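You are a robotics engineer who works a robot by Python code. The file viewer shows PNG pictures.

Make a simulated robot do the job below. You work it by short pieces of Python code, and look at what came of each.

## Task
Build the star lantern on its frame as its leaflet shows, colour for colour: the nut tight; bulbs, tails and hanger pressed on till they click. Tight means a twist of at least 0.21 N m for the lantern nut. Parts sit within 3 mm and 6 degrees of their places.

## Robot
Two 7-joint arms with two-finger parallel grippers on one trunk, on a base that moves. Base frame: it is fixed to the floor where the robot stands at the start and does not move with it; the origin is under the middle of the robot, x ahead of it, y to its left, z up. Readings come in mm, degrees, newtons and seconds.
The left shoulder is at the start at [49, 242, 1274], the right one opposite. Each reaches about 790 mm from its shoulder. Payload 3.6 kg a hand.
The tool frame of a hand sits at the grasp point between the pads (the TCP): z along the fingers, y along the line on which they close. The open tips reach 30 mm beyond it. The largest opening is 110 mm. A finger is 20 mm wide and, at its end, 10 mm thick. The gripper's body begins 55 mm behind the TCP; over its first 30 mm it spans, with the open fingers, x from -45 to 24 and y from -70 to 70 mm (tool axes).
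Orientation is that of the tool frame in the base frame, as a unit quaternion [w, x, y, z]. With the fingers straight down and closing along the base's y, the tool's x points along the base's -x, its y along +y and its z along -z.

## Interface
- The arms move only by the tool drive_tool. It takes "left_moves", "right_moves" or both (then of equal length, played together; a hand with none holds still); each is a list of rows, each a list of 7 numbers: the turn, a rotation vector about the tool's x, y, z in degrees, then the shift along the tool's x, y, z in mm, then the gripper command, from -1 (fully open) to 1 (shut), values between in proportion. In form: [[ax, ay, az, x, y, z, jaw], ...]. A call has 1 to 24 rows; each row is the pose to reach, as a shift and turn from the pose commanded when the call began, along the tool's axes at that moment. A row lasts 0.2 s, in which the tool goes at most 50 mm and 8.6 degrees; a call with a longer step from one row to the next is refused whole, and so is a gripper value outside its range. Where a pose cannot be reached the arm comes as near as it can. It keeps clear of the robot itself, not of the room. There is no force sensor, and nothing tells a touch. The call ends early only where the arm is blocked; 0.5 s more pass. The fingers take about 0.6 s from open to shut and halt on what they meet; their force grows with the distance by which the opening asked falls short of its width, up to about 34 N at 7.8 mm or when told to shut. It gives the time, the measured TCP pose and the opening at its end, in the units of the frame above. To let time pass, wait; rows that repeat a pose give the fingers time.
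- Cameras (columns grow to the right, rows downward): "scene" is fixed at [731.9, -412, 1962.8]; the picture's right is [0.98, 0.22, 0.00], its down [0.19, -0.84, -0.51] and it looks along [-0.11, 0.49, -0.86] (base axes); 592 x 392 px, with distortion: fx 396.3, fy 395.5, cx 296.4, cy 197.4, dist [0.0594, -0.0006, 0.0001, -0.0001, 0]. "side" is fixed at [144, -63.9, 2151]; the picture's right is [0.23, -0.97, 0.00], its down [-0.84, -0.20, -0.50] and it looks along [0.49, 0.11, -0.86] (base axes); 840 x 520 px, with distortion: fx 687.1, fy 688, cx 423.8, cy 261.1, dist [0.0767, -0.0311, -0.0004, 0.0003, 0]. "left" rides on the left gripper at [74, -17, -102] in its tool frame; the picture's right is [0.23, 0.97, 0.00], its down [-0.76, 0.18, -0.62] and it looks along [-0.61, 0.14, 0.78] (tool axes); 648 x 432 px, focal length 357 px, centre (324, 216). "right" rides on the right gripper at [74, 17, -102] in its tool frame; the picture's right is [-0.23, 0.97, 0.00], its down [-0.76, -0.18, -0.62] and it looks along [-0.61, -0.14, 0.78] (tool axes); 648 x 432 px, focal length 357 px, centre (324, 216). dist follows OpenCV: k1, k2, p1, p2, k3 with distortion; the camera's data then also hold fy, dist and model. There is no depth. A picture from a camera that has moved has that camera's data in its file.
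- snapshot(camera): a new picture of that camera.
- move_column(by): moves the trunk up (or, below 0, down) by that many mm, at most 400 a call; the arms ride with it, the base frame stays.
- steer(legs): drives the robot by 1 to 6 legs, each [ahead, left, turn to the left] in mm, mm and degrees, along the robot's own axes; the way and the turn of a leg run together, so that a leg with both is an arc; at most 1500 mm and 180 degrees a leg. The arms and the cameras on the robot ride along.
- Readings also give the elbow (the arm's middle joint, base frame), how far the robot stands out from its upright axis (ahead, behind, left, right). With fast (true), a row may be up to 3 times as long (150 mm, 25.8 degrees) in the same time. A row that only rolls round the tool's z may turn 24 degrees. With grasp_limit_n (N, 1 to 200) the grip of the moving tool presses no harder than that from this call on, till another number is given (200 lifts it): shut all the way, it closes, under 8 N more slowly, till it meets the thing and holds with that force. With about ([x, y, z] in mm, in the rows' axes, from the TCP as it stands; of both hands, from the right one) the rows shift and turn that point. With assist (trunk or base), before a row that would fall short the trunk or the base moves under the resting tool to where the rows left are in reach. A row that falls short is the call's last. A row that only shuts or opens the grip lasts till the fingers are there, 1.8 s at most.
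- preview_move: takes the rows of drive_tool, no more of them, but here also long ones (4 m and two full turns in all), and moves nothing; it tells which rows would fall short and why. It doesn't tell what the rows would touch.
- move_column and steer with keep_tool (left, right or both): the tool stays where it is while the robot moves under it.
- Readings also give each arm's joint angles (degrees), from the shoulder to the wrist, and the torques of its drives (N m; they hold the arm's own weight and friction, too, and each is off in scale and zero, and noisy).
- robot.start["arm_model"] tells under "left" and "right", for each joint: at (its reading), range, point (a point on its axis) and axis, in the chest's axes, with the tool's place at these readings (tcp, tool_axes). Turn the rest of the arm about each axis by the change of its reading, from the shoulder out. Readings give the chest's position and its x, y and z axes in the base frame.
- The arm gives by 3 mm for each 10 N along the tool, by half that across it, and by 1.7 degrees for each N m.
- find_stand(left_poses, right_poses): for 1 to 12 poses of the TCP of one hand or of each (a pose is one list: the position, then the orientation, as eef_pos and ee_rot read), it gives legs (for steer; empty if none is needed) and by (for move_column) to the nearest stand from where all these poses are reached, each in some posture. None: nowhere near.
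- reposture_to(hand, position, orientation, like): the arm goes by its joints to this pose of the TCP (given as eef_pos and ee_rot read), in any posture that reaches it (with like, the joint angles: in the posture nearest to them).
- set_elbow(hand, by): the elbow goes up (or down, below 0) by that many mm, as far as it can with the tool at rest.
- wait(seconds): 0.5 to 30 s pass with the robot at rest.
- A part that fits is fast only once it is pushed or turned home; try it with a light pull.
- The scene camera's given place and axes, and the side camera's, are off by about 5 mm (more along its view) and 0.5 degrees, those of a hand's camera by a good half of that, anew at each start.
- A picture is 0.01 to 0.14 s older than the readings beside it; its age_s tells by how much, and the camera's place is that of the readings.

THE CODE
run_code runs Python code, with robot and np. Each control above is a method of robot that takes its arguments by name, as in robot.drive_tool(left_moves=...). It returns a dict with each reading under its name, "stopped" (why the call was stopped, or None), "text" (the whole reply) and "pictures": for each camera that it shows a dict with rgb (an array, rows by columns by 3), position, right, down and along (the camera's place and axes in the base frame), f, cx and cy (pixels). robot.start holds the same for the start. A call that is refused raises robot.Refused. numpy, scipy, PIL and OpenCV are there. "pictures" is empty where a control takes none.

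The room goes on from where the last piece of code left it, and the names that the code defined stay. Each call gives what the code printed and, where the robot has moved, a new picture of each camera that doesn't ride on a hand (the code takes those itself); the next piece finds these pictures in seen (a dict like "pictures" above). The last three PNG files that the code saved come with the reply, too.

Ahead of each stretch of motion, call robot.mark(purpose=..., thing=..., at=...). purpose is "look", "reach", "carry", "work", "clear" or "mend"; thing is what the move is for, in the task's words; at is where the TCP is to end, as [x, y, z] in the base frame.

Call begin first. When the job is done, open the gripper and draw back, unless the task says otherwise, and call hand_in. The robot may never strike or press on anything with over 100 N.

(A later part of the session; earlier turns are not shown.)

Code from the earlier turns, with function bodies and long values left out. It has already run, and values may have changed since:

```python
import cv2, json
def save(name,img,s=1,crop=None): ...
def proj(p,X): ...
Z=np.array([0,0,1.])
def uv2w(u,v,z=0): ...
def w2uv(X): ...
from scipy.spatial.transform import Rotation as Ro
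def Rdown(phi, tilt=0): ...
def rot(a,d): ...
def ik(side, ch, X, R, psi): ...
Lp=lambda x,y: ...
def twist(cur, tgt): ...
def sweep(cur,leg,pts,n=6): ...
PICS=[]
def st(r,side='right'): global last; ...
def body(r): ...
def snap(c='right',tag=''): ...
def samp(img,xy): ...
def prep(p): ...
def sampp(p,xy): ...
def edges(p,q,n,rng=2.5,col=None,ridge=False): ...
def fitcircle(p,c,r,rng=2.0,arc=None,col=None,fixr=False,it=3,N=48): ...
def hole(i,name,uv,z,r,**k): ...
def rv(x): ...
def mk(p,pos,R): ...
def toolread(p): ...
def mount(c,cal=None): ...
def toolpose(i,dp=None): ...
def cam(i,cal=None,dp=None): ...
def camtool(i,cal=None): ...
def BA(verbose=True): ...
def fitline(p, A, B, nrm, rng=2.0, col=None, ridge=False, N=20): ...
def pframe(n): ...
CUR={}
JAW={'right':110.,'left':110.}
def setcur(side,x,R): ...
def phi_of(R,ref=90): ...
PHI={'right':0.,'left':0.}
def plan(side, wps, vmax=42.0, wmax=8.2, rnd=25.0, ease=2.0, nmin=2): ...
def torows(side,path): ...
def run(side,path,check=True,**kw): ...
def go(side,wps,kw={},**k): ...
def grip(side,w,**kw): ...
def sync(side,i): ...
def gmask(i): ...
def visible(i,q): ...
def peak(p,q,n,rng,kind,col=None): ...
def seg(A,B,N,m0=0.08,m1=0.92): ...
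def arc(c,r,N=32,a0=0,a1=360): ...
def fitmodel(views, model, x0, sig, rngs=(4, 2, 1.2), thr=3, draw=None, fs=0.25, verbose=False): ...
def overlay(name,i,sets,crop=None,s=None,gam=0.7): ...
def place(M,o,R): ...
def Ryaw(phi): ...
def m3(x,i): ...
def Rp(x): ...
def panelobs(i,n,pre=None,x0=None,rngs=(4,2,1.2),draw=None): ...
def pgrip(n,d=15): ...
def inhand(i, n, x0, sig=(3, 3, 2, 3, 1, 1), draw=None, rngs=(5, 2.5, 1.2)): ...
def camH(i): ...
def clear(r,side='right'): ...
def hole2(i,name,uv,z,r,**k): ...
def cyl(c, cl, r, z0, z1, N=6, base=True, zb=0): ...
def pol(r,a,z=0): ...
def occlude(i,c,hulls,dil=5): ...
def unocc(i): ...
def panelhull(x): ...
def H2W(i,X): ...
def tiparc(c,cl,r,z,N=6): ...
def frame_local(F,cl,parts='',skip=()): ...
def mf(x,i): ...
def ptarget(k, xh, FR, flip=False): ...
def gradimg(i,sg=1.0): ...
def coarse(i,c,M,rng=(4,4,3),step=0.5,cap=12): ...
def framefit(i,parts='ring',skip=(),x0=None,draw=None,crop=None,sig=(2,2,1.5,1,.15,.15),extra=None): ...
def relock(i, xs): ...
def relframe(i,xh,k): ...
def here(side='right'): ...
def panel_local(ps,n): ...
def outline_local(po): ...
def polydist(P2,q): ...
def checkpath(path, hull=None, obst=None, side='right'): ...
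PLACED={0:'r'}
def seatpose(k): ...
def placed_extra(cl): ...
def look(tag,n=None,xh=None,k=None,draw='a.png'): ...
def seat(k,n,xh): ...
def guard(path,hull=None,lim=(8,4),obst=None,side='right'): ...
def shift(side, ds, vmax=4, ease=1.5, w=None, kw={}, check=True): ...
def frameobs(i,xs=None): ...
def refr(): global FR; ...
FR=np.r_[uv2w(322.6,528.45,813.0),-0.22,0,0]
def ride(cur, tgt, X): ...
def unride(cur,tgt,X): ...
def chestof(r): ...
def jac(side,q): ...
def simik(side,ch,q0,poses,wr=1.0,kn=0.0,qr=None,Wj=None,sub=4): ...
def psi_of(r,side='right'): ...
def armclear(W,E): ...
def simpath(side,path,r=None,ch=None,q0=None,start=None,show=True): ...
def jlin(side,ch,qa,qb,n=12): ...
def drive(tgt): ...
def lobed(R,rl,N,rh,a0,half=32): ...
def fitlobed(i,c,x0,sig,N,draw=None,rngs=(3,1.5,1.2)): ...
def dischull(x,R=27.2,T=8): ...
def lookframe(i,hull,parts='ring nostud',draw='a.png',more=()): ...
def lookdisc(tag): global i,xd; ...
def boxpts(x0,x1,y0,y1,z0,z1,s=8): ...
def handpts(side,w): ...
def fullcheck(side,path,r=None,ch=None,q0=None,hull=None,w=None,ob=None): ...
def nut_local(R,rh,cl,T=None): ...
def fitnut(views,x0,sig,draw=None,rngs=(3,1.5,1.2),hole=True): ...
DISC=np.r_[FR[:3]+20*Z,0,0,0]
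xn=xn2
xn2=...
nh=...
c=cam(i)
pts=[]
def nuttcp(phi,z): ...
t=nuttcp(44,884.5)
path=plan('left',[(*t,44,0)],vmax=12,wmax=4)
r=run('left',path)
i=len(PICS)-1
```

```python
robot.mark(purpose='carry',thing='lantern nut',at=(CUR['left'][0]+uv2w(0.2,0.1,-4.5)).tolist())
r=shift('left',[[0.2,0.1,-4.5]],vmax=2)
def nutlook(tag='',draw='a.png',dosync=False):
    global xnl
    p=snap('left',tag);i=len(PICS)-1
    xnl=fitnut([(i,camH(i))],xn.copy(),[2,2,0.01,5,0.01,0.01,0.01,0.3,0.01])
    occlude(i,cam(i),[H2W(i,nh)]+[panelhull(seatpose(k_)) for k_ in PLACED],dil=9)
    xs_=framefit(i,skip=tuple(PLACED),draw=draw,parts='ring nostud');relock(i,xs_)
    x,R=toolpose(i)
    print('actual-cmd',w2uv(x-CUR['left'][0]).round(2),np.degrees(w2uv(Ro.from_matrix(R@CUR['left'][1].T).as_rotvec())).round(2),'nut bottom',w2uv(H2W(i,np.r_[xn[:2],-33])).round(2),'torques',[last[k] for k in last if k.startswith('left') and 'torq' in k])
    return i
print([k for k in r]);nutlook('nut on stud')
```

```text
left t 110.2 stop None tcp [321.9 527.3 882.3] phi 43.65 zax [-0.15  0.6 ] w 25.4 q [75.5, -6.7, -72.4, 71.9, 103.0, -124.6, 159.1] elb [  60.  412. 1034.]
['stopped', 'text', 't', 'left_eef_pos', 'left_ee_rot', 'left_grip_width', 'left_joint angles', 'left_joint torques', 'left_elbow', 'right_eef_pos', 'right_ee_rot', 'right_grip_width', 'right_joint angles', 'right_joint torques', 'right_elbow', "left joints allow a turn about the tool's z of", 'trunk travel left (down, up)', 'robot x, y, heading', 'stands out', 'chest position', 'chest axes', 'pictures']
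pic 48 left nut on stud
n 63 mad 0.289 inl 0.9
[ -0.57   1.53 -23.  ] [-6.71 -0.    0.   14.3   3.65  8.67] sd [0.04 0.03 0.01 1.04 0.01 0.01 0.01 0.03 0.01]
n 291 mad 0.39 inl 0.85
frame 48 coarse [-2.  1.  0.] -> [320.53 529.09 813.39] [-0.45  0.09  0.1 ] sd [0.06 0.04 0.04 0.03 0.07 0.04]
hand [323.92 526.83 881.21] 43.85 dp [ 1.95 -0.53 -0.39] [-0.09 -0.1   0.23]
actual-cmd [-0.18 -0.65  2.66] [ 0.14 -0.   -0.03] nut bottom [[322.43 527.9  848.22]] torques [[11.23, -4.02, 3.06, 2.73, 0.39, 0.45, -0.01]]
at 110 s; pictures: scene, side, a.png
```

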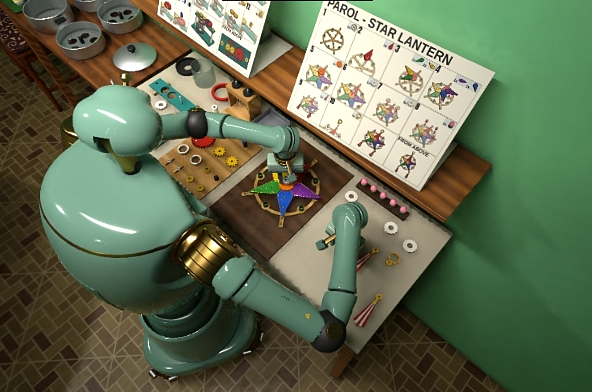

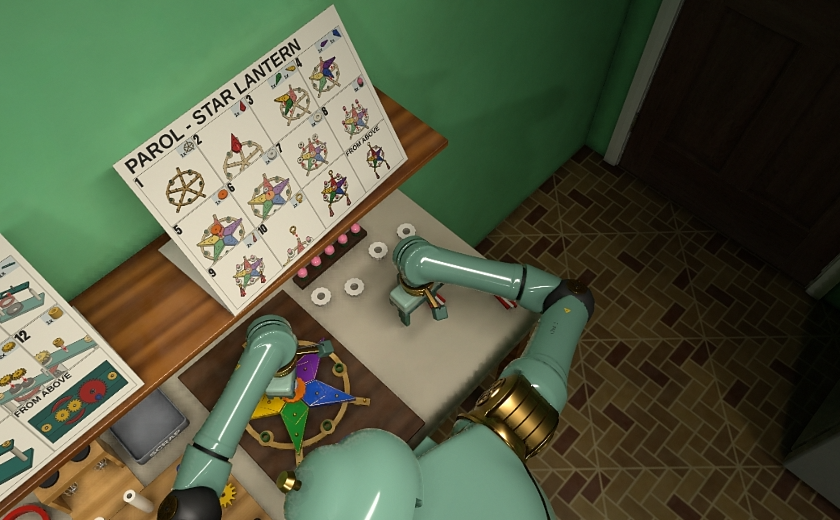

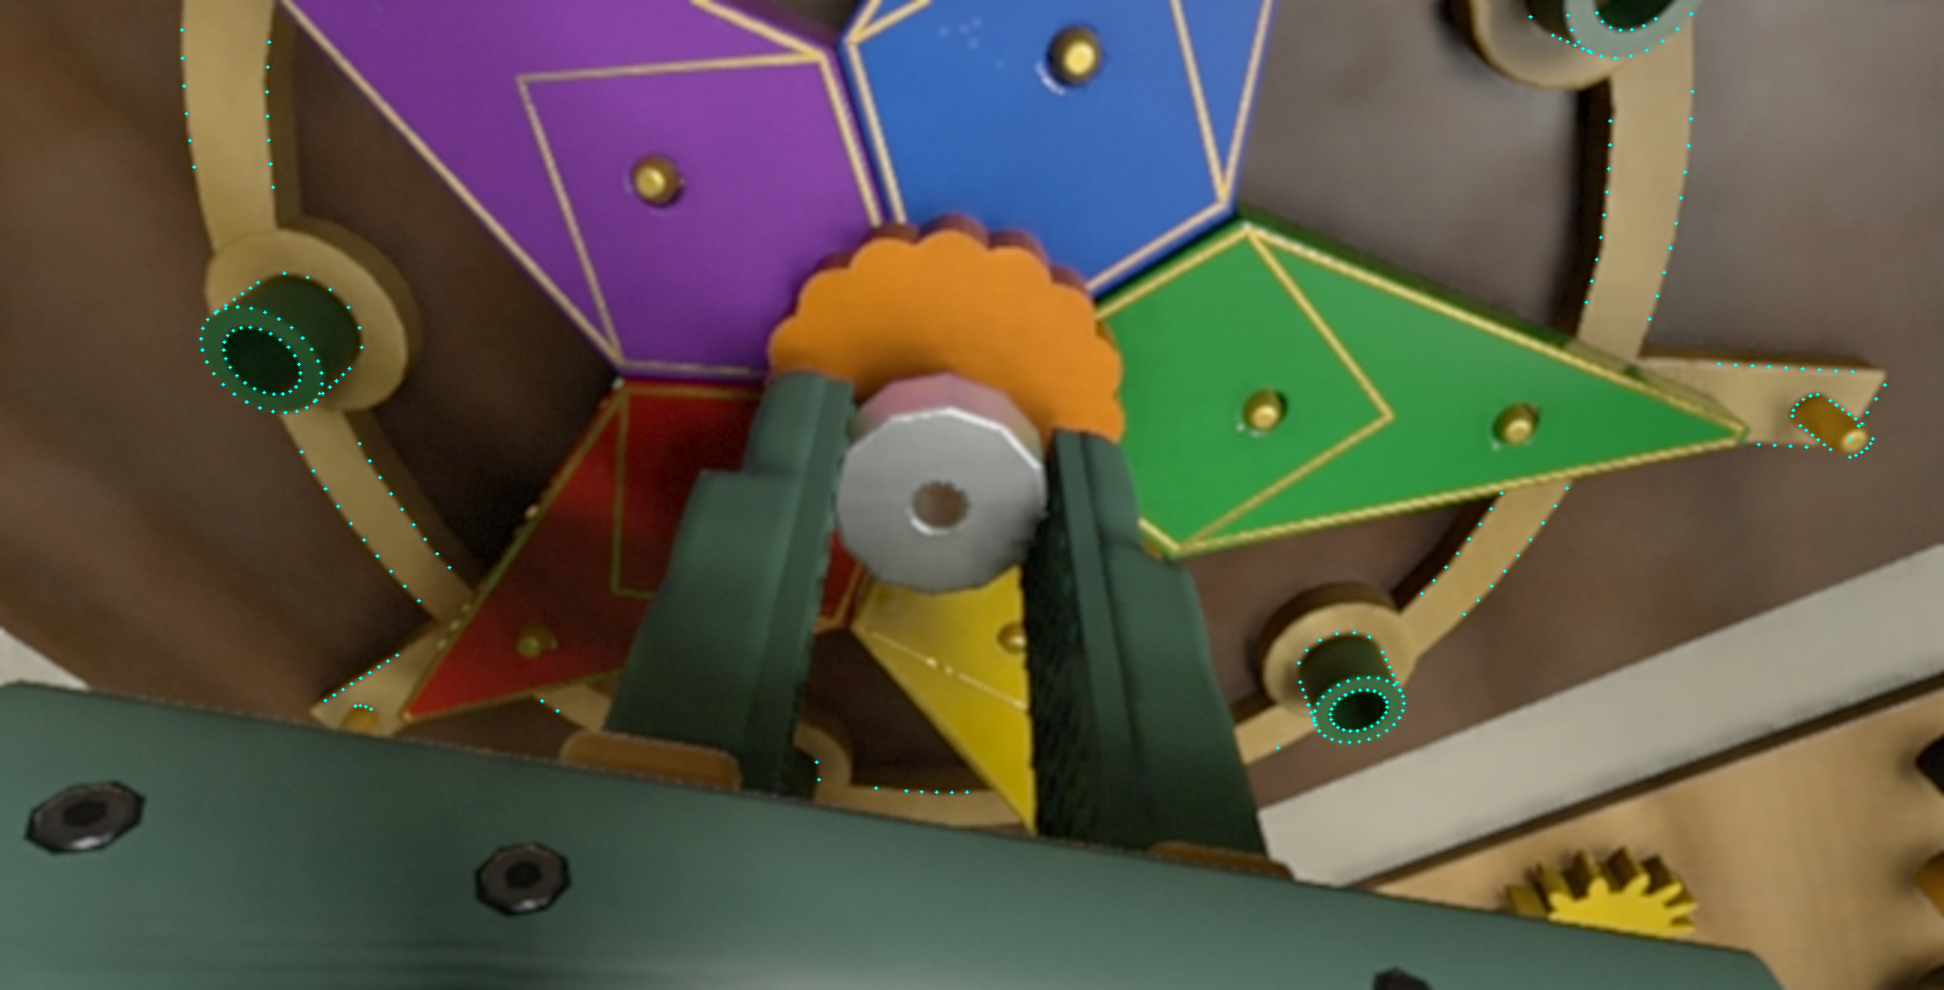

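```python
def screwrows(th,dz,lat=(0,0),wmax=20,ease=1.5,w=None,c=None,side='left'):
    x0,R0=CUR[side];c=Rdown(0).T@np.r_[xn[:2],0] if c is None else c
    L=abs(th)/wmax;n=max(2,int(np.ceil(L+ease)));e=min(ease,n/2);tt=np.arange(1,n+1);vp=1/(n-e)
    pr=np.where(tt<e,0.5*vp*tt**2/e,np.where(tt<=n-e,vp*(tt-e/2),1-0.5*vp*(n-tt)**2/e))
    w=JAW[side] if w is None else w;rows=[]
    for f in pr:
        s=c-rot(Z,th*f)@c+R0.T@uv2w(lat[0]*min(1,3*f),lat[1]*min(1,3*f),dz*f)
        rows.append([0,0,float(th*f),*map(float,s),float(np.clip(1-w/55,-1,1))])
    return rows
def dorows(side,rows,check=True,**kw):
    x0,R0=CUR[side]
    if check:
        pv=robot.preview_move(**{side+'_moves':rows})
        if 'short' in pv['text']: print('PREVIEW',pv['text']);raise RuntimeError('preview')
    r=robot.drive_tool(**{side+'_moves':rows},**kw);a=rows[-1]
    setcur(side,x0+R0@np.array(a[3:6]),R0@Ro.from_rotvec(a[:3],degrees=True).as_matrix());JAW[side]=55*(1-a[6]);PHI[side]=phi_of(CUR[side][1],PHI[side]-a[2]);st(r,side)
    if r['stopped']: print(r['text']);raise RuntimeError('stopped')
    return r
PHI['left']=phi_of(CUR['left'][1],44)
print(last["left joints allow a turn about the tool's z of"])
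rows=screwrows(120,-0.5,(0.2,0.3),wmax=16);print(np.round(rows,2))
robot.mark(purpose='work',thing='lantern nut',at=uv2w(*nuttcp(-76,879)).tolist())
r=dorows('left',rows)
nutlook('after 120')
```

```text
[330.0, -10.0]
[[ 0.0000e+00  0.0000e+00  5.3300e+00  3.0000e-02  1.0000e-01  2.0000e-02
   1.0000e+00]
 [ 0.0000e+00  0.0000e+00  2.0000e+01  4.0000e-02  4.0000e-01  8.0000e-02
   1.0000e+00]
 [ 0.0000e+00  0.0000e+00  3.6000e+01 -8.0000e-02  7.2000e-01  1.5000e-01
   1.0000e+00]
 [ 0.0000e+00  0.0000e+00  5.2000e+01 -3.0000e-01  1.1000e+00  2.2000e-01
   1.0000e+00]
 [ 0.0000e+00  0.0000e+00  6.8000e+01 -6.1000e-01  1.4500e+00  2.8000e-01
   1.0000e+00]
 [ 0.0000e+00  0.0000e+00  8.4000e+01 -1.0100e+00  1.6900e+00  3.5000e-01
   1.0000e+00]
 [ 0.0000e+00  0.0000e+00  1.0000e+02 -1.4600e+00  1.8100e+00  4.2000e-01
   1.0000e+00]
 [ 0.0000e+00  0.0000e+00  1.1467e+02 -1.8900e+00  1.8100e+00  4.8000e-01
   1.0000e+00]
 [ 0.0000e+00  0.0000e+00  1.2000e+02 -2.0400e+00  1.7900e+00  5.0000e-01
   1.0000e+00]]
left t 112.4 stop None tcp [320.3 527.  881.9] phi -76.55 zax [-0.02  0.36] w 25.4 q [69.6, -8.7, -63.8, 72.4, 99.8, -134.4, 41.4] elb [  66.  398. 1012.]
pic 49 left after 120
n 64 mad 0.158 inl 0.97
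[ -0.51   1.71 -23.  ] [-6.75  0.    0.   14.52  3.73  8.67] sd [0.02 0.02 0.01 0.41 0.01 0.01 0.01 0.03 0.01]
n 289 mad 0.372 inl 0.82
frame 49 coarse [1.5 0.  0.5] -> [324.07 528.52 813.99] [-0.64  0.1   0.04] sd [0.03 0.05 0.04 0.02 0.06 0.04]
hand [319.56 526.98 881.11] -76.03 dp [-1.5   0.03 -0.99] [-0.1  -0.04  0.42]
actual-cmd [-1.83 -0.74  3.06] [-0.   -0.01  0.09] nut bottom [[320.98 528.03 848.11]] torques [[11.46, -4.62, 2.2, 2.52, -0.06, 0.24, -0.12]]
at 112 s; pictures: scene, side, a.png
```

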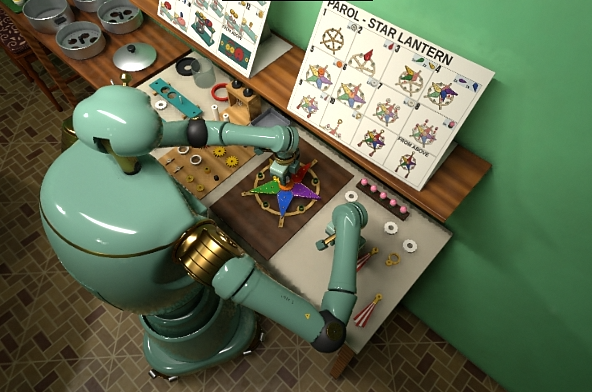

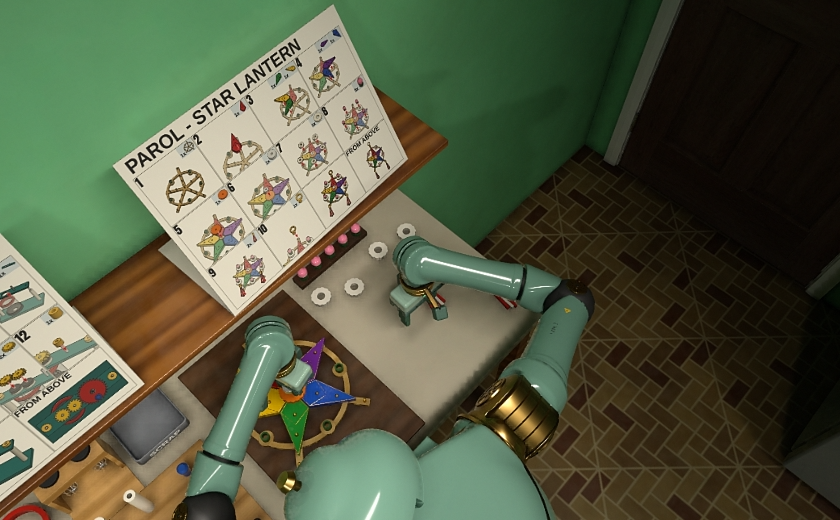

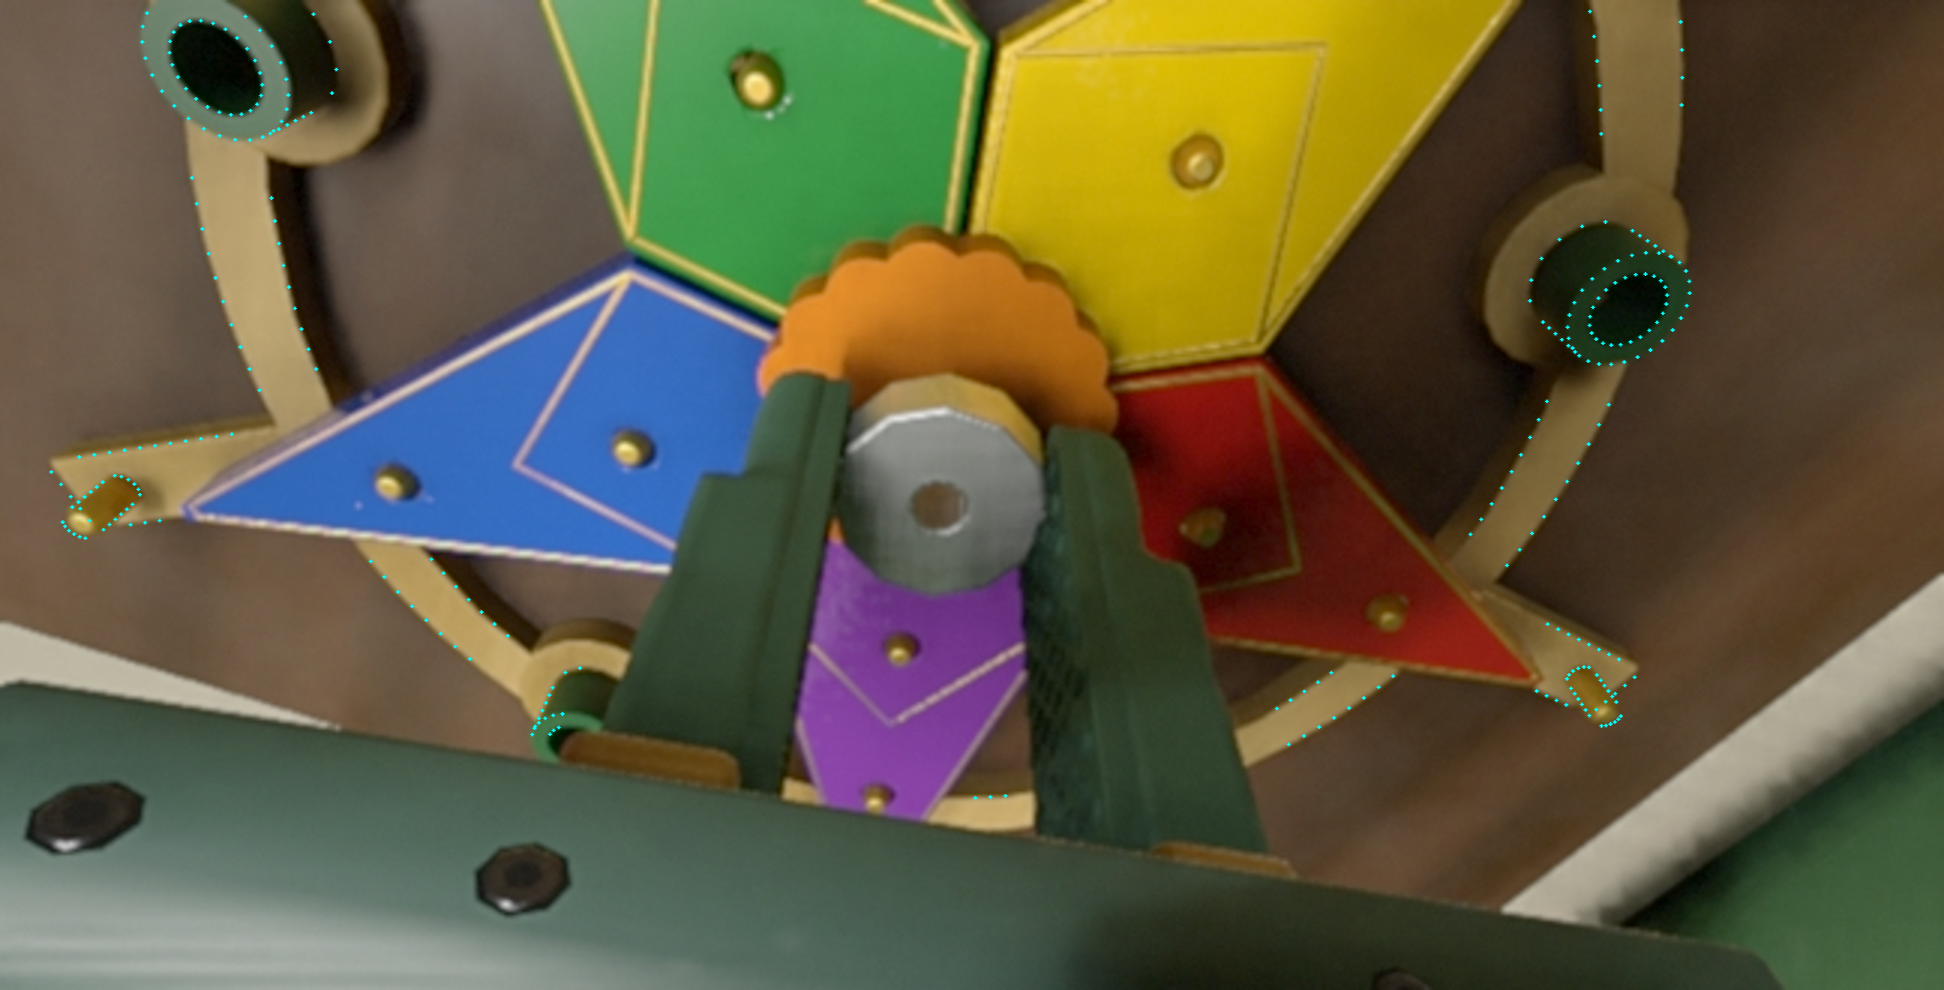

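```python
xn=xnl.copy();xn[:3]=uv2w(-0.52,1.68,-23)
cH=uv2w(-0.25,0.8,0);cT=Rdown(0).T@cH
rows=screwrows(60,0,(1.65,0.45),wmax=12,c=cT)
robot.mark(purpose='work',thing='lantern nut',at=uv2w(*nuttcp(-136,879)).tolist())
r=dorows('left',rows)
nutlook('after 180')
```

```text
left t 114.0 stop None tcp [322.5 528.6 881.9] phi 223.65 zax [0.08 0.57] w 25.4 q [67.1, -10.4, -60.1, 71.5, 97.1, -137.4, -18.9] elb [  75.  391. 1003.]
pic 50 left after 180
n 64 mad 0.266 inl 0.92
[ -0.41   1.55 -23.  ] [-7.55 -0.    0.   14.31  3.66  8.67] sd [0.03 0.03 0.01 0.77 0.01 0.01 0.03 0.04 0.01]
n 226 mad 0.285 inl 0.91
frame 50 coarse [ 0.5 -2.   0.5] -> [322.91 526.6  814.1 ] [-0.52 -0.05 -0.16] sd [0.06 0.04 0.03 0.04 0.05 0.05]
hand [322.2  529.74 881.12] 223.99 dp [-0.13  1.78 -1.1 ] [0.05 0.16 0.3 ]
actual-cmd [-0.82  0.73  3.07] [0.26 0.01 0.11] nut bottom [[323.72 529.22 848.11]] torques [[11.18, -4.19, 2.82, 2.86, -0.2, 0.15, -0.09]]
at 114 s; pictures: scene, side, a.png
```

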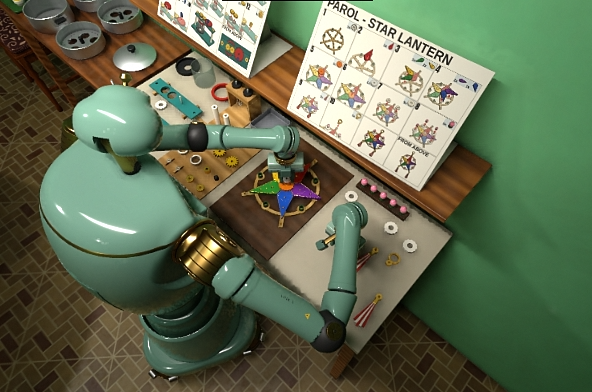

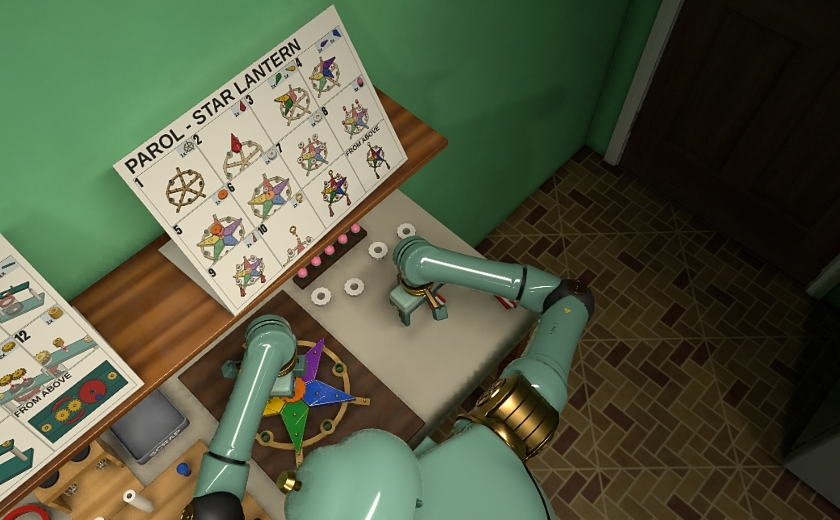

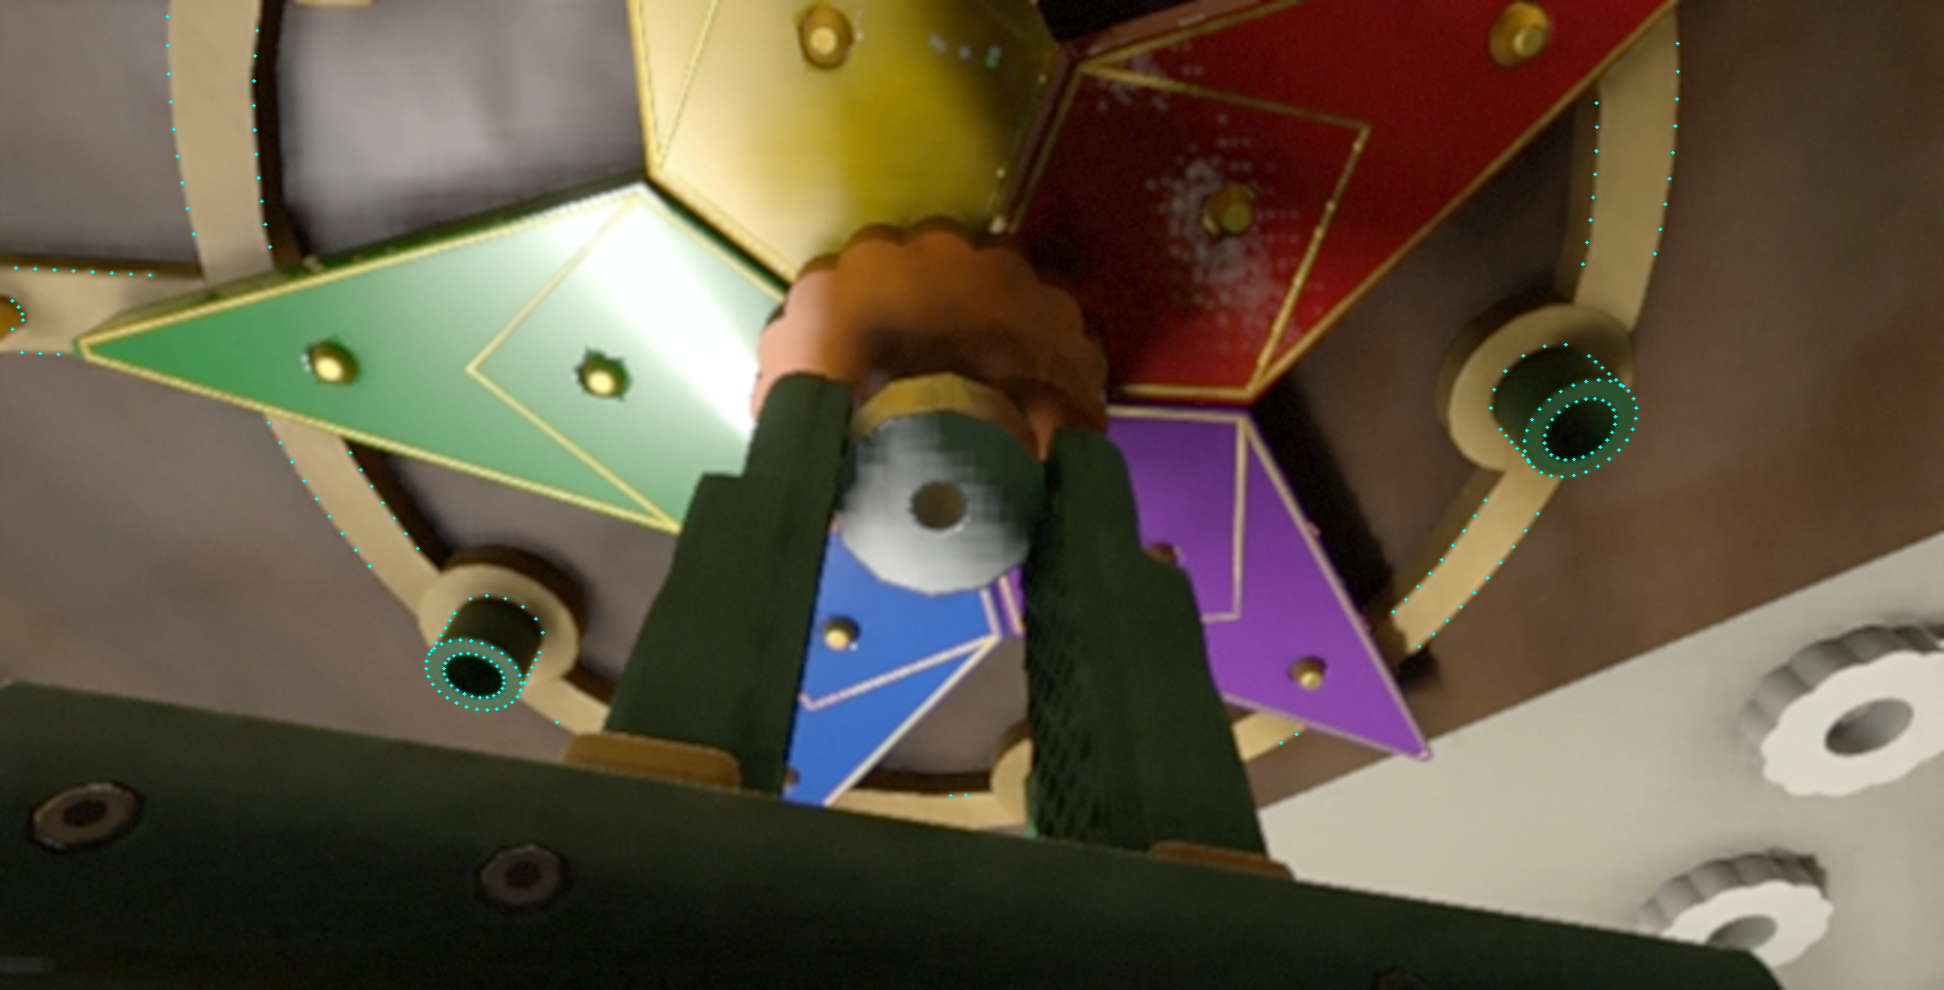

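```python
for i in (46,47,48,49,50):
    m_=PICS[i].pop('mask',None)
    fitnut([(i,camH(i))],xn.copy(),[2,2,0.01,5,5,5,0.5,0.3,1.0],draw='a.png' if i==49 else None)
    PICS[i]['mask']=m_
save('b.png',seen['side']['rgb'],8,crop=[230,150,330,240])
print([(k,p['cam'],p['tag']) for k,p in enumerate(PICS)])
```

```text
n 61 mad 0.195 inl 0.98
[ -0.56   1.52 -23.  ] [-7.93  0.75 -1.55 14.6   3.61  7.82] sd [0.03 0.03 0.01 0.73 0.43 0.48 0.06 0.02 0.22]
n 65 mad 0.303 inl 0.85
[ -0.53   1.55 -23.  ] [-7.33  1.08  1.14 14.25  3.59  9.01] sd [0.06 0.05 0.01 1.08 0.86 0.89 0.12 0.04 0.44]
n 65 mad 0.268 inl 0.88
[ -0.53   1.53 -23.  ] [-7.46  0.63 -0.02 14.44  3.63  8.38] sd [0.05 0.04 0.01 0.94 0.65 0.76 0.09 0.03 0.3 ]
n 64 mad 0.161 inl 0.95
[ -0.41   1.65 -23.  ] [-6.3   0.42  1.35 14.52  3.68  8.55] sd [0.04 0.03 0.01 0.42 0.38 0.43 0.05 0.03 0.18]
n 66 mad 0.144 inl 0.98
[ -0.41   1.74 -23.  ] [-7.66 -0.26  0.02 14.13  3.72  9.63] sd [0.02 0.02 0.01 0.41 0.32 0.28 0.04 0.02 0.16]
[(0, 'right', 'high'), (1, 'left', 'high'), (2, 'scene', 'standA'), (3, 'side', 'standA'), (4, 'right', 'hover red'), (5, 'left', 'low'), (6, 'side', 'start'), (7, 'scene', 'start'), (8, 'left', 'start'), (9, 'right', 'start'), (10, 'right', 'pre red'), (11, 'right', 'grip red'), (12, 'side', 'wrist'), (13, 'scene', 'wrist'), (14, 'right', 'carry red'), (15, 'right', 'hover top'), (16, 'right', 'red down'), (17, 'right', 'grip yellow'), (18, 'right', 'hover yellow'), (19, 'right', 'y down'), (20, 'right', 'grip green'), (21, 'right', 'hover green'), (22, 'right', 'g down'), (23, 'right', 'grip purple'), (24, 'right', 'hover purple'), (25, 'right', 'p down'), (26, 'right', 'grip blue'), (27, 'right', 'hover blue'), (28, 'right', 'align blue'), (29, 'right', 'blue down'), (30, 'right', 'B far'), (31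, 'right', 'grip disc'), (32, 'right', 'hover disc'), (33, 'right', 'disc near'), (34, 'right', 'disc in'), (35, 'right', 'disc down'), (36, 'right', 'disc down 2'), (37, 'scene', 'left area'), (38, 'right', 'park'), (39, 'left', 'A again'), (40, 'left', 'to nut'), (41, 'left', 'over nut'), (42, 'left', 'grip nut'), (43, 'left', 'nut near'), (44, 'left', 'nut near frame'), (45, 'left', 'nut near frame'), (46, 'left', 'nut near frame'), (47, 'left', 'nut above stud'), (48, 'left', 'nut on stud'), (49, 'left', 'after 120'), (50, 'left', 'after 180')]
at 114 s; pictures: a.png, b.png
```

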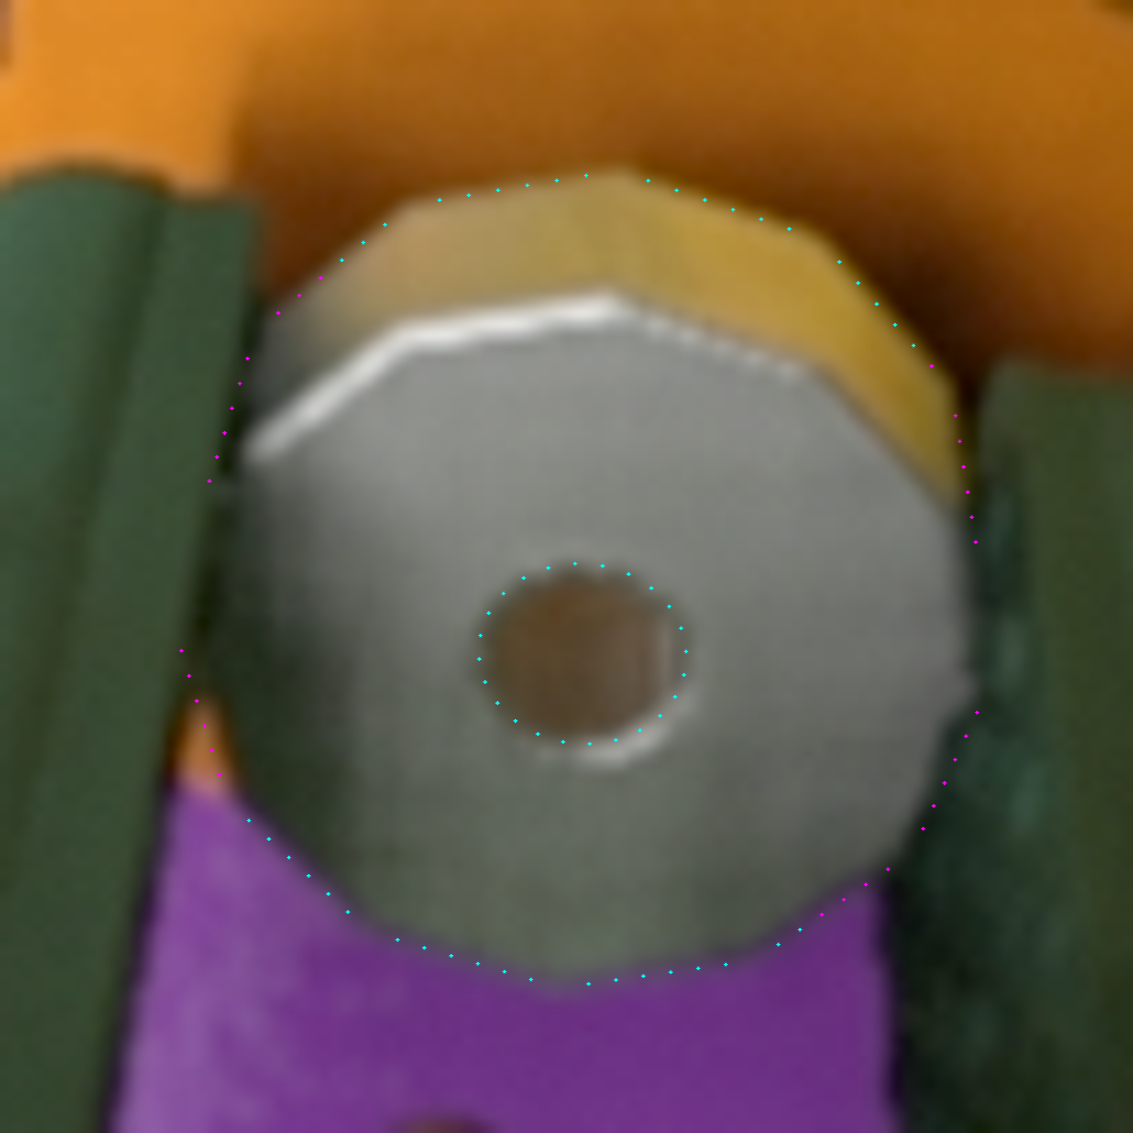

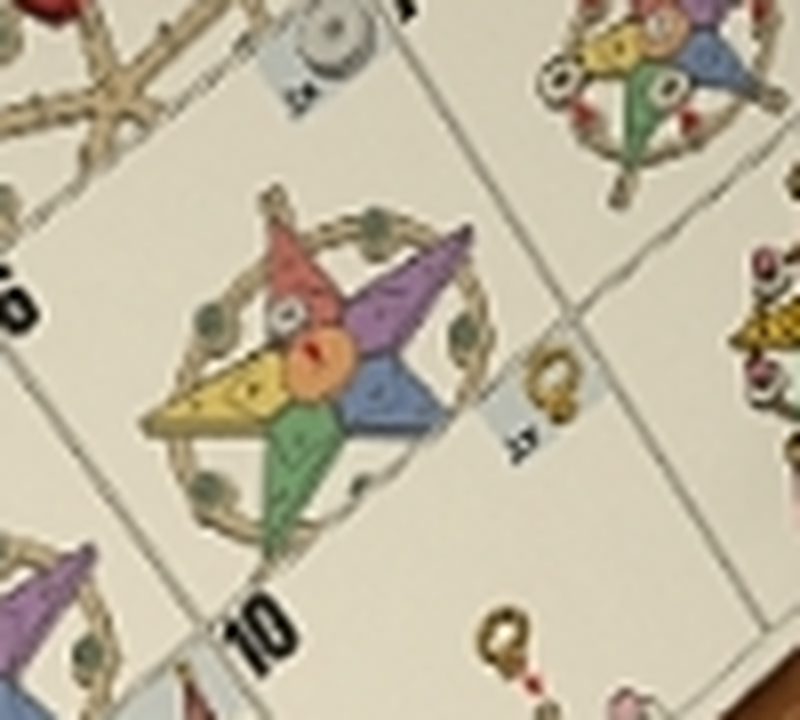

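```python
xn[:3]=uv2w(-0.45,1.65,-23)
robot.mark(purpose='carry',thing='lantern nut',at=(CUR['left'][0]+uv2w(-1.0,-0.8,1.5)).tolist())
r=shift('left',[[-0.6,-0.5,4.0],[-1.0,-0.8,1.6]],vmax=2)
nutlook('recentred')
```

```text
left t 115.1 stop None tcp [320.9 528.  881.7] phi 223.65 zax [0.18 0.44] w 25.4 q [68.8, -9.0, -62.8, 72.3, 98.9, -135.0, -18.7] elb [  66.  396. 1008.]
pic 51 left recentred
n 65 mad 0.22 inl 0.89
[ -0.41   1.54 -23.  ] [-7.69 -0.    0.   14.32  3.68  8.67] sd [0.03 0.02 0.01 0.61 0.01 0.01 0.02 0.03 0.01]
n 231 mad 0.275 inl 0.9
frame 51 coarse [ 0.5 -2.   0. ] -> [322.98 526.65 813.17] [-0.45  0.01 -0.2 ] sd [0.06 0.03 0.03 0.03 0.05 0.05]
hand [321.04 529.04 881.12] 223.94 dp [-0.14  1.81 -0.16] [-0.01  0.2   0.23]
actual-cmd [-0.98  0.83  1.47] [0.15 0.02 0.05] nut bottom [[322.48 528.43 848.11]] torques [[12.47, -3.94, 3.5, 3.3, -0.13, 0.01, -0.06]]
at 115 s; pictures: scene, side, a.png
```

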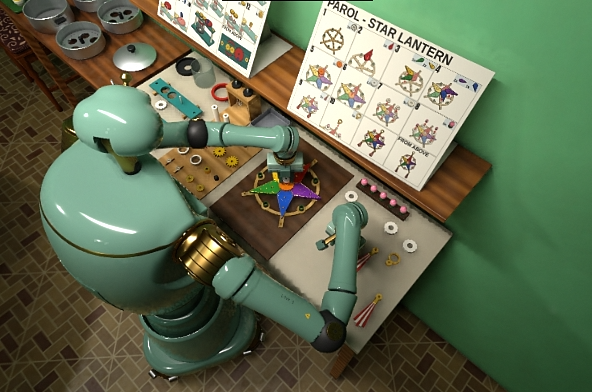

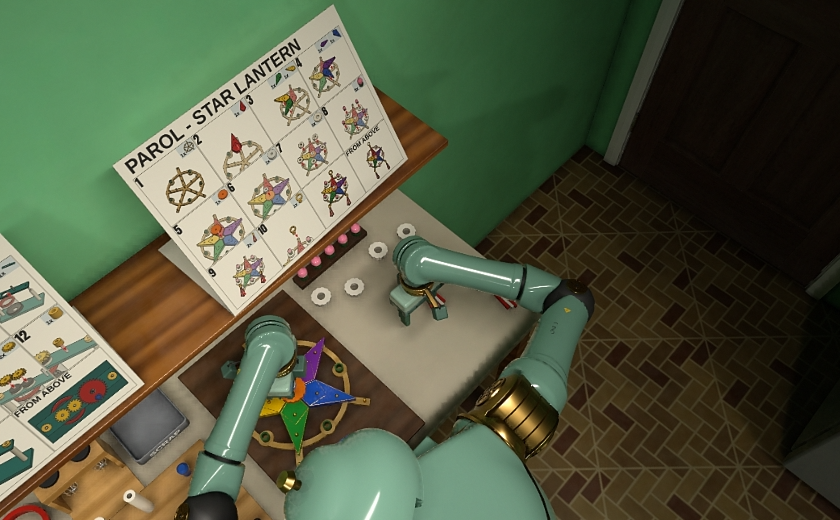

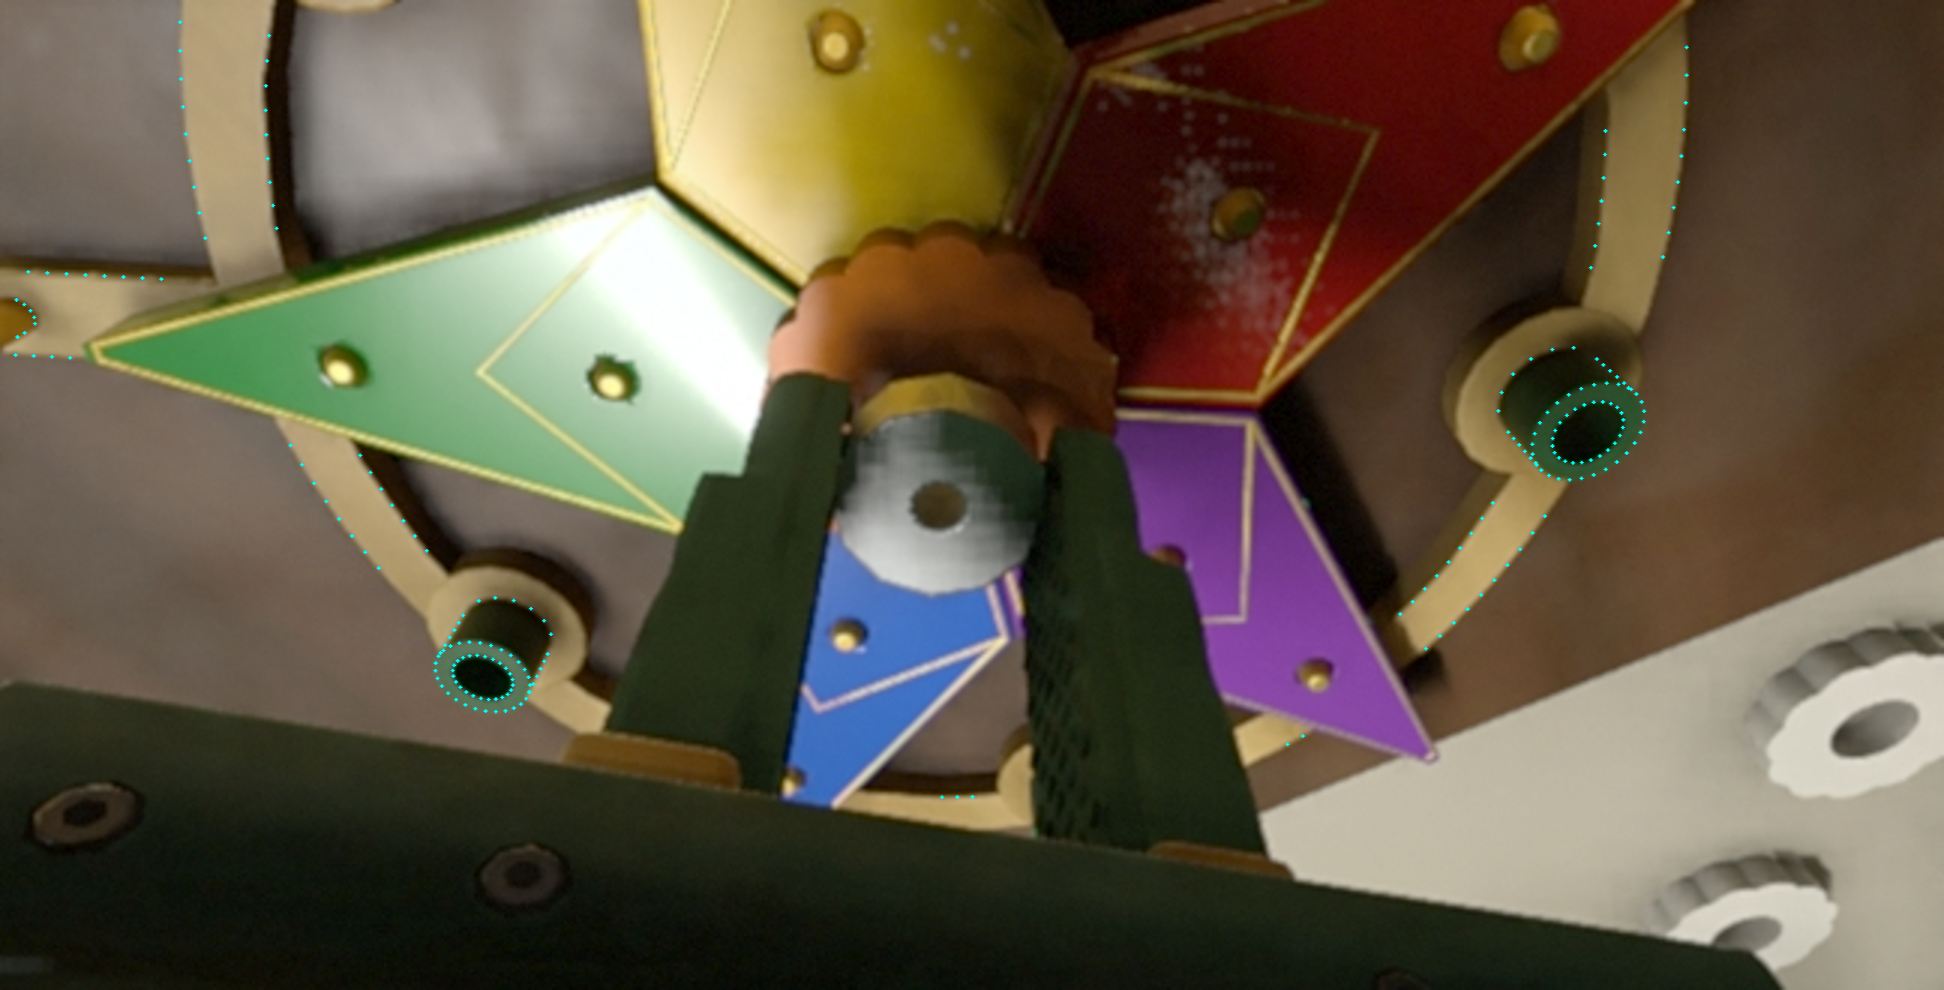

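```python
PHI['left']=phi_of(CUR['left'][1],-136)
cH=uv2w(-0.2,0.65,0);cT=Rdown(0).T@cH
rows=screwrows(70,0,(0,0),wmax=12,c=cT)
robot.mark(purpose='work',thing='lantern nut',at=uv2w(*nuttcp(-206,880)).tolist())
r=dorows('left',rows)
nutlook('after 250')
```

```text
left t 117.2 stop None tcp [322.1 527.5 879.6] phi 153.46 zax [-0.26  0.56] w 25.4 q [68.2, -9.6, -62.0, 72.1, 98.4, -136.4, -88.4] elb [  73.  397. 1005.]
pic 52 left after 250
n 63 mad 0.311 inl 0.89
[ -0.62   1.55 -23.  ] [-7.13 -0.    0.   14.29  3.78  8.67] sd [0.05 0.04 0.01 0.9  0.01 0.01 0.03 0.06 0.01]
n 245 mad 0.312 inl 0.92
frame 52 coarse [-1.5 -1.   0.5] -> [321.77 527.28 813.22] [-0.57 -0.03  0.22] sd [0.08 0.07 0.04 0.05 0.06 0.08]
hand [321.81 528.2  879.72] 153.8 dp [ 0.57  1.13 -0.23] [ 0.03 -0.22  0.35]
actual-cmd [-0.92 -0.34  0.07] [ 0.25  0.01 -0.08] nut bottom [[321.46 526.86 846.71]] torques [[15.24, -6.14, 4.31, 3.93, -0.13, 0.15, -0.08]]
at 117 s; pictures: scene, side, a.png
```

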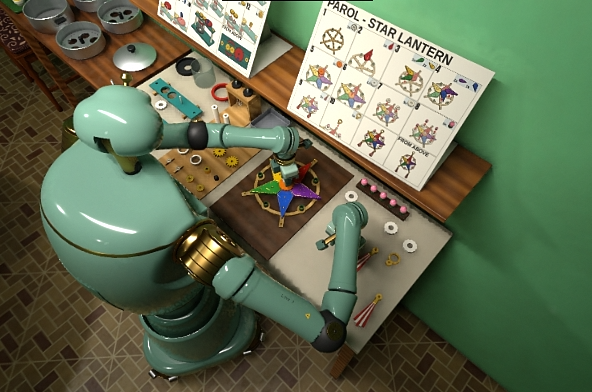

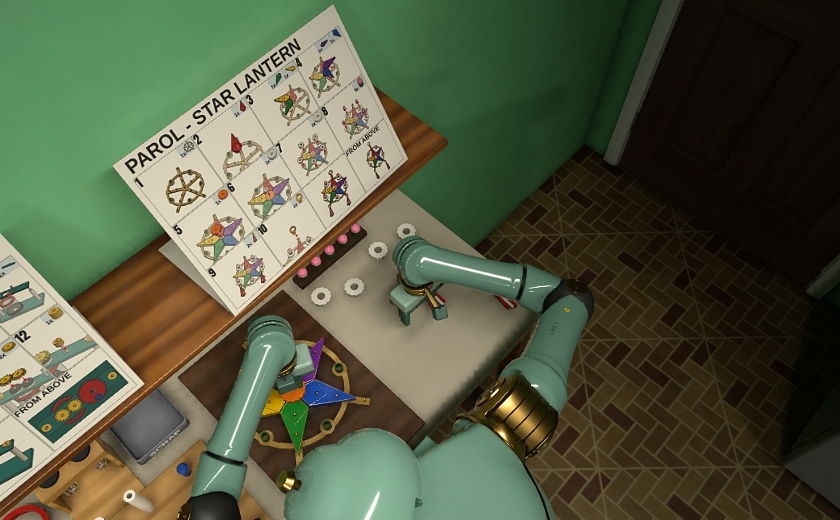

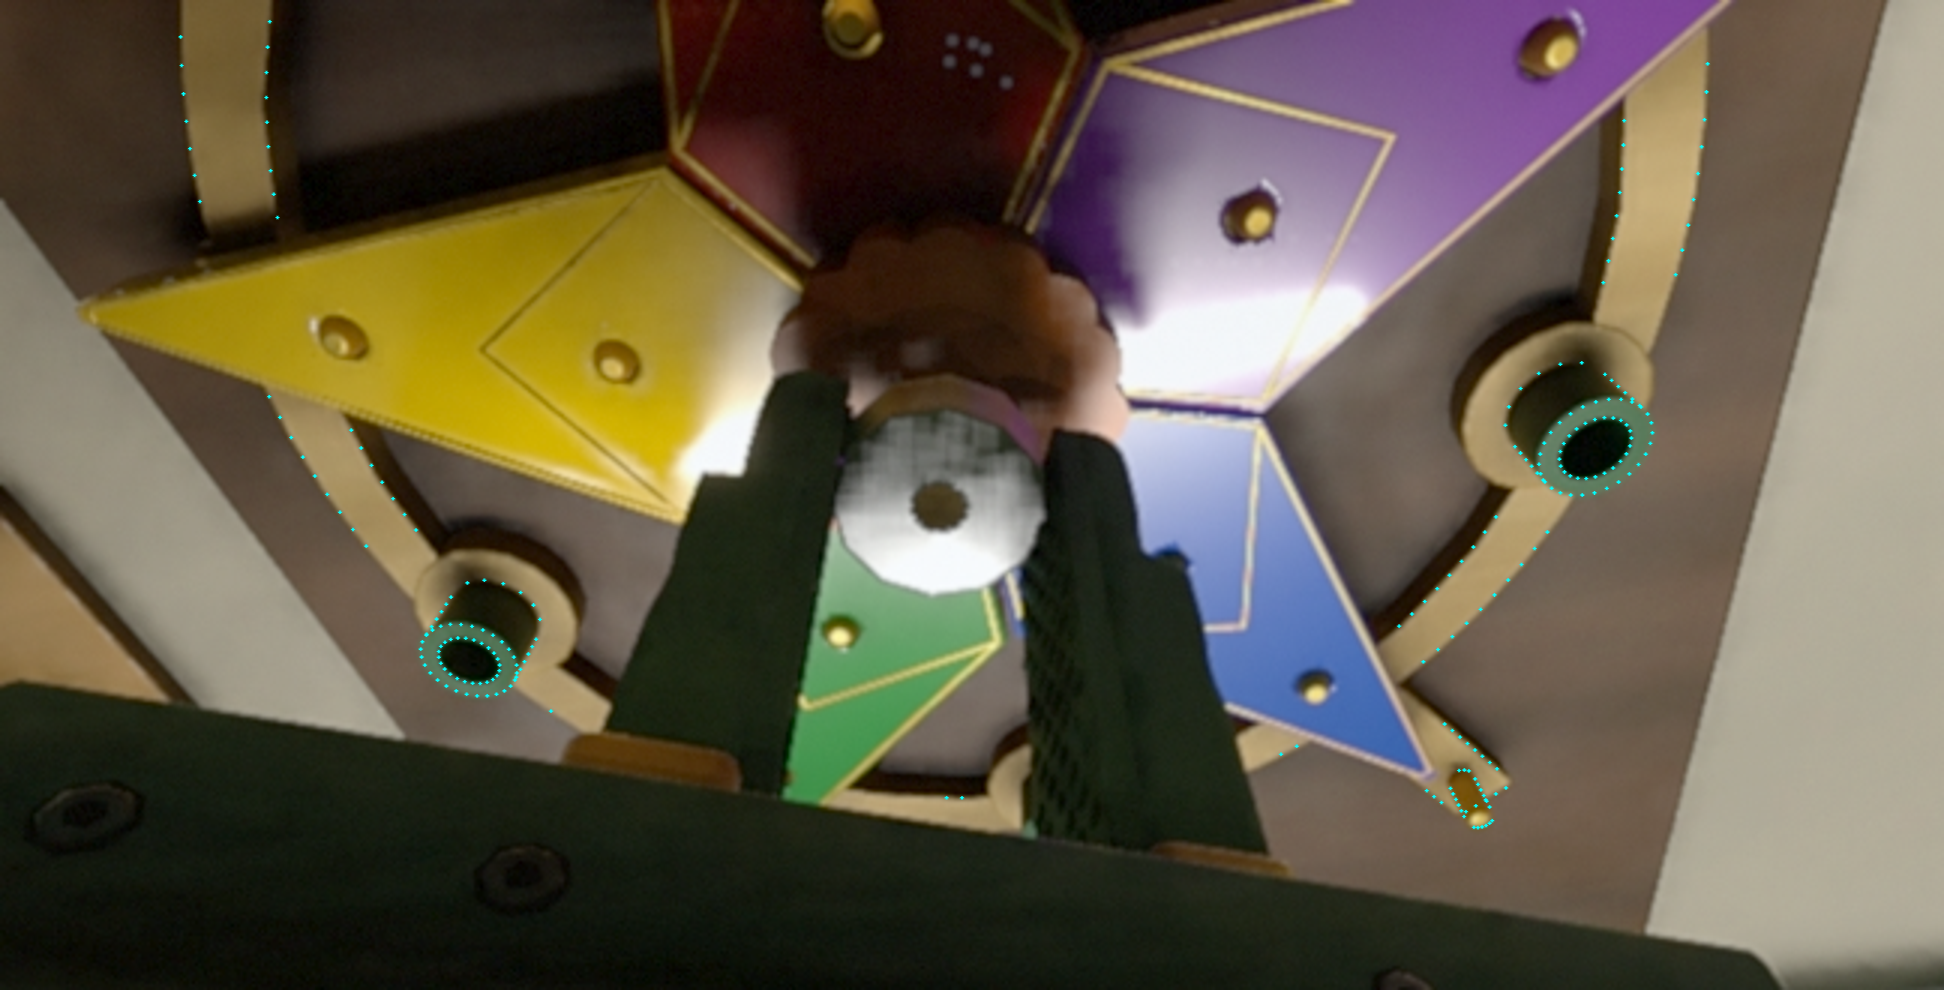

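```python
ims=[]
X=H2W(42,xn[:3])[0];print(w2uv(X))
for i in (1,5,8,39,40,41,42):
    c=cam(i);q=proj(c,X[None])[0];d=np.linalg.norm(X-c['position']);s=c['f']/d*30
    print(i,q.round(1),round(d),w2uv(c['position']).round())
    if 0<q[0]<648 and 0<q[1]<432:
        M=np.array([[200/s,0,200-q[0]*200/s],[0,200/s,200-q[1]*200/s]])
        ims.append(cv2.warpAffine(PICS[i]['rgb'],M,(400,400),flags=cv2.INTER_CUBIC))
save('a.png',np.hstack(ims))
print(w2uv((FR[:3]*[1,1,0]+Z*848-toolpose(52)[0])@toolpose(52)[1]@Rdown(0).T))
```

```text
[-319.97422969  596.98453876  806.80976541]
1 [366.1 309.8] 503 [-170.  220. 1103.]
5 [375.9 400.6] 444 [-171.  219.  985.]
8 [ 908.5 -284.1] 429 [ -56.  437. 1105.]
39 [377.6 401.6] 444 [-170.  219.  984.]
40 [334.7 241. ] 227 [-306.  443.  974.]
41 [314.1 144.2] 161 [-342.  526.  950.]
42 [312.6 168.1] 141 [-335.  526.  927.]
[ -0.76542399  -0.29637235 -31.72120371]
at 117 s; pictures: none, as the robot has not moved
```

View /tmp/a.png

```text
The path /tmp/a.png does not exist. Please provide a valid path.
```

```python
save('b.png',np.vstack([np.hstack(ims[:3]),np.hstack(ims[3:6])]),1.5)
```

```text
at 117 s; pictures: b.png
```

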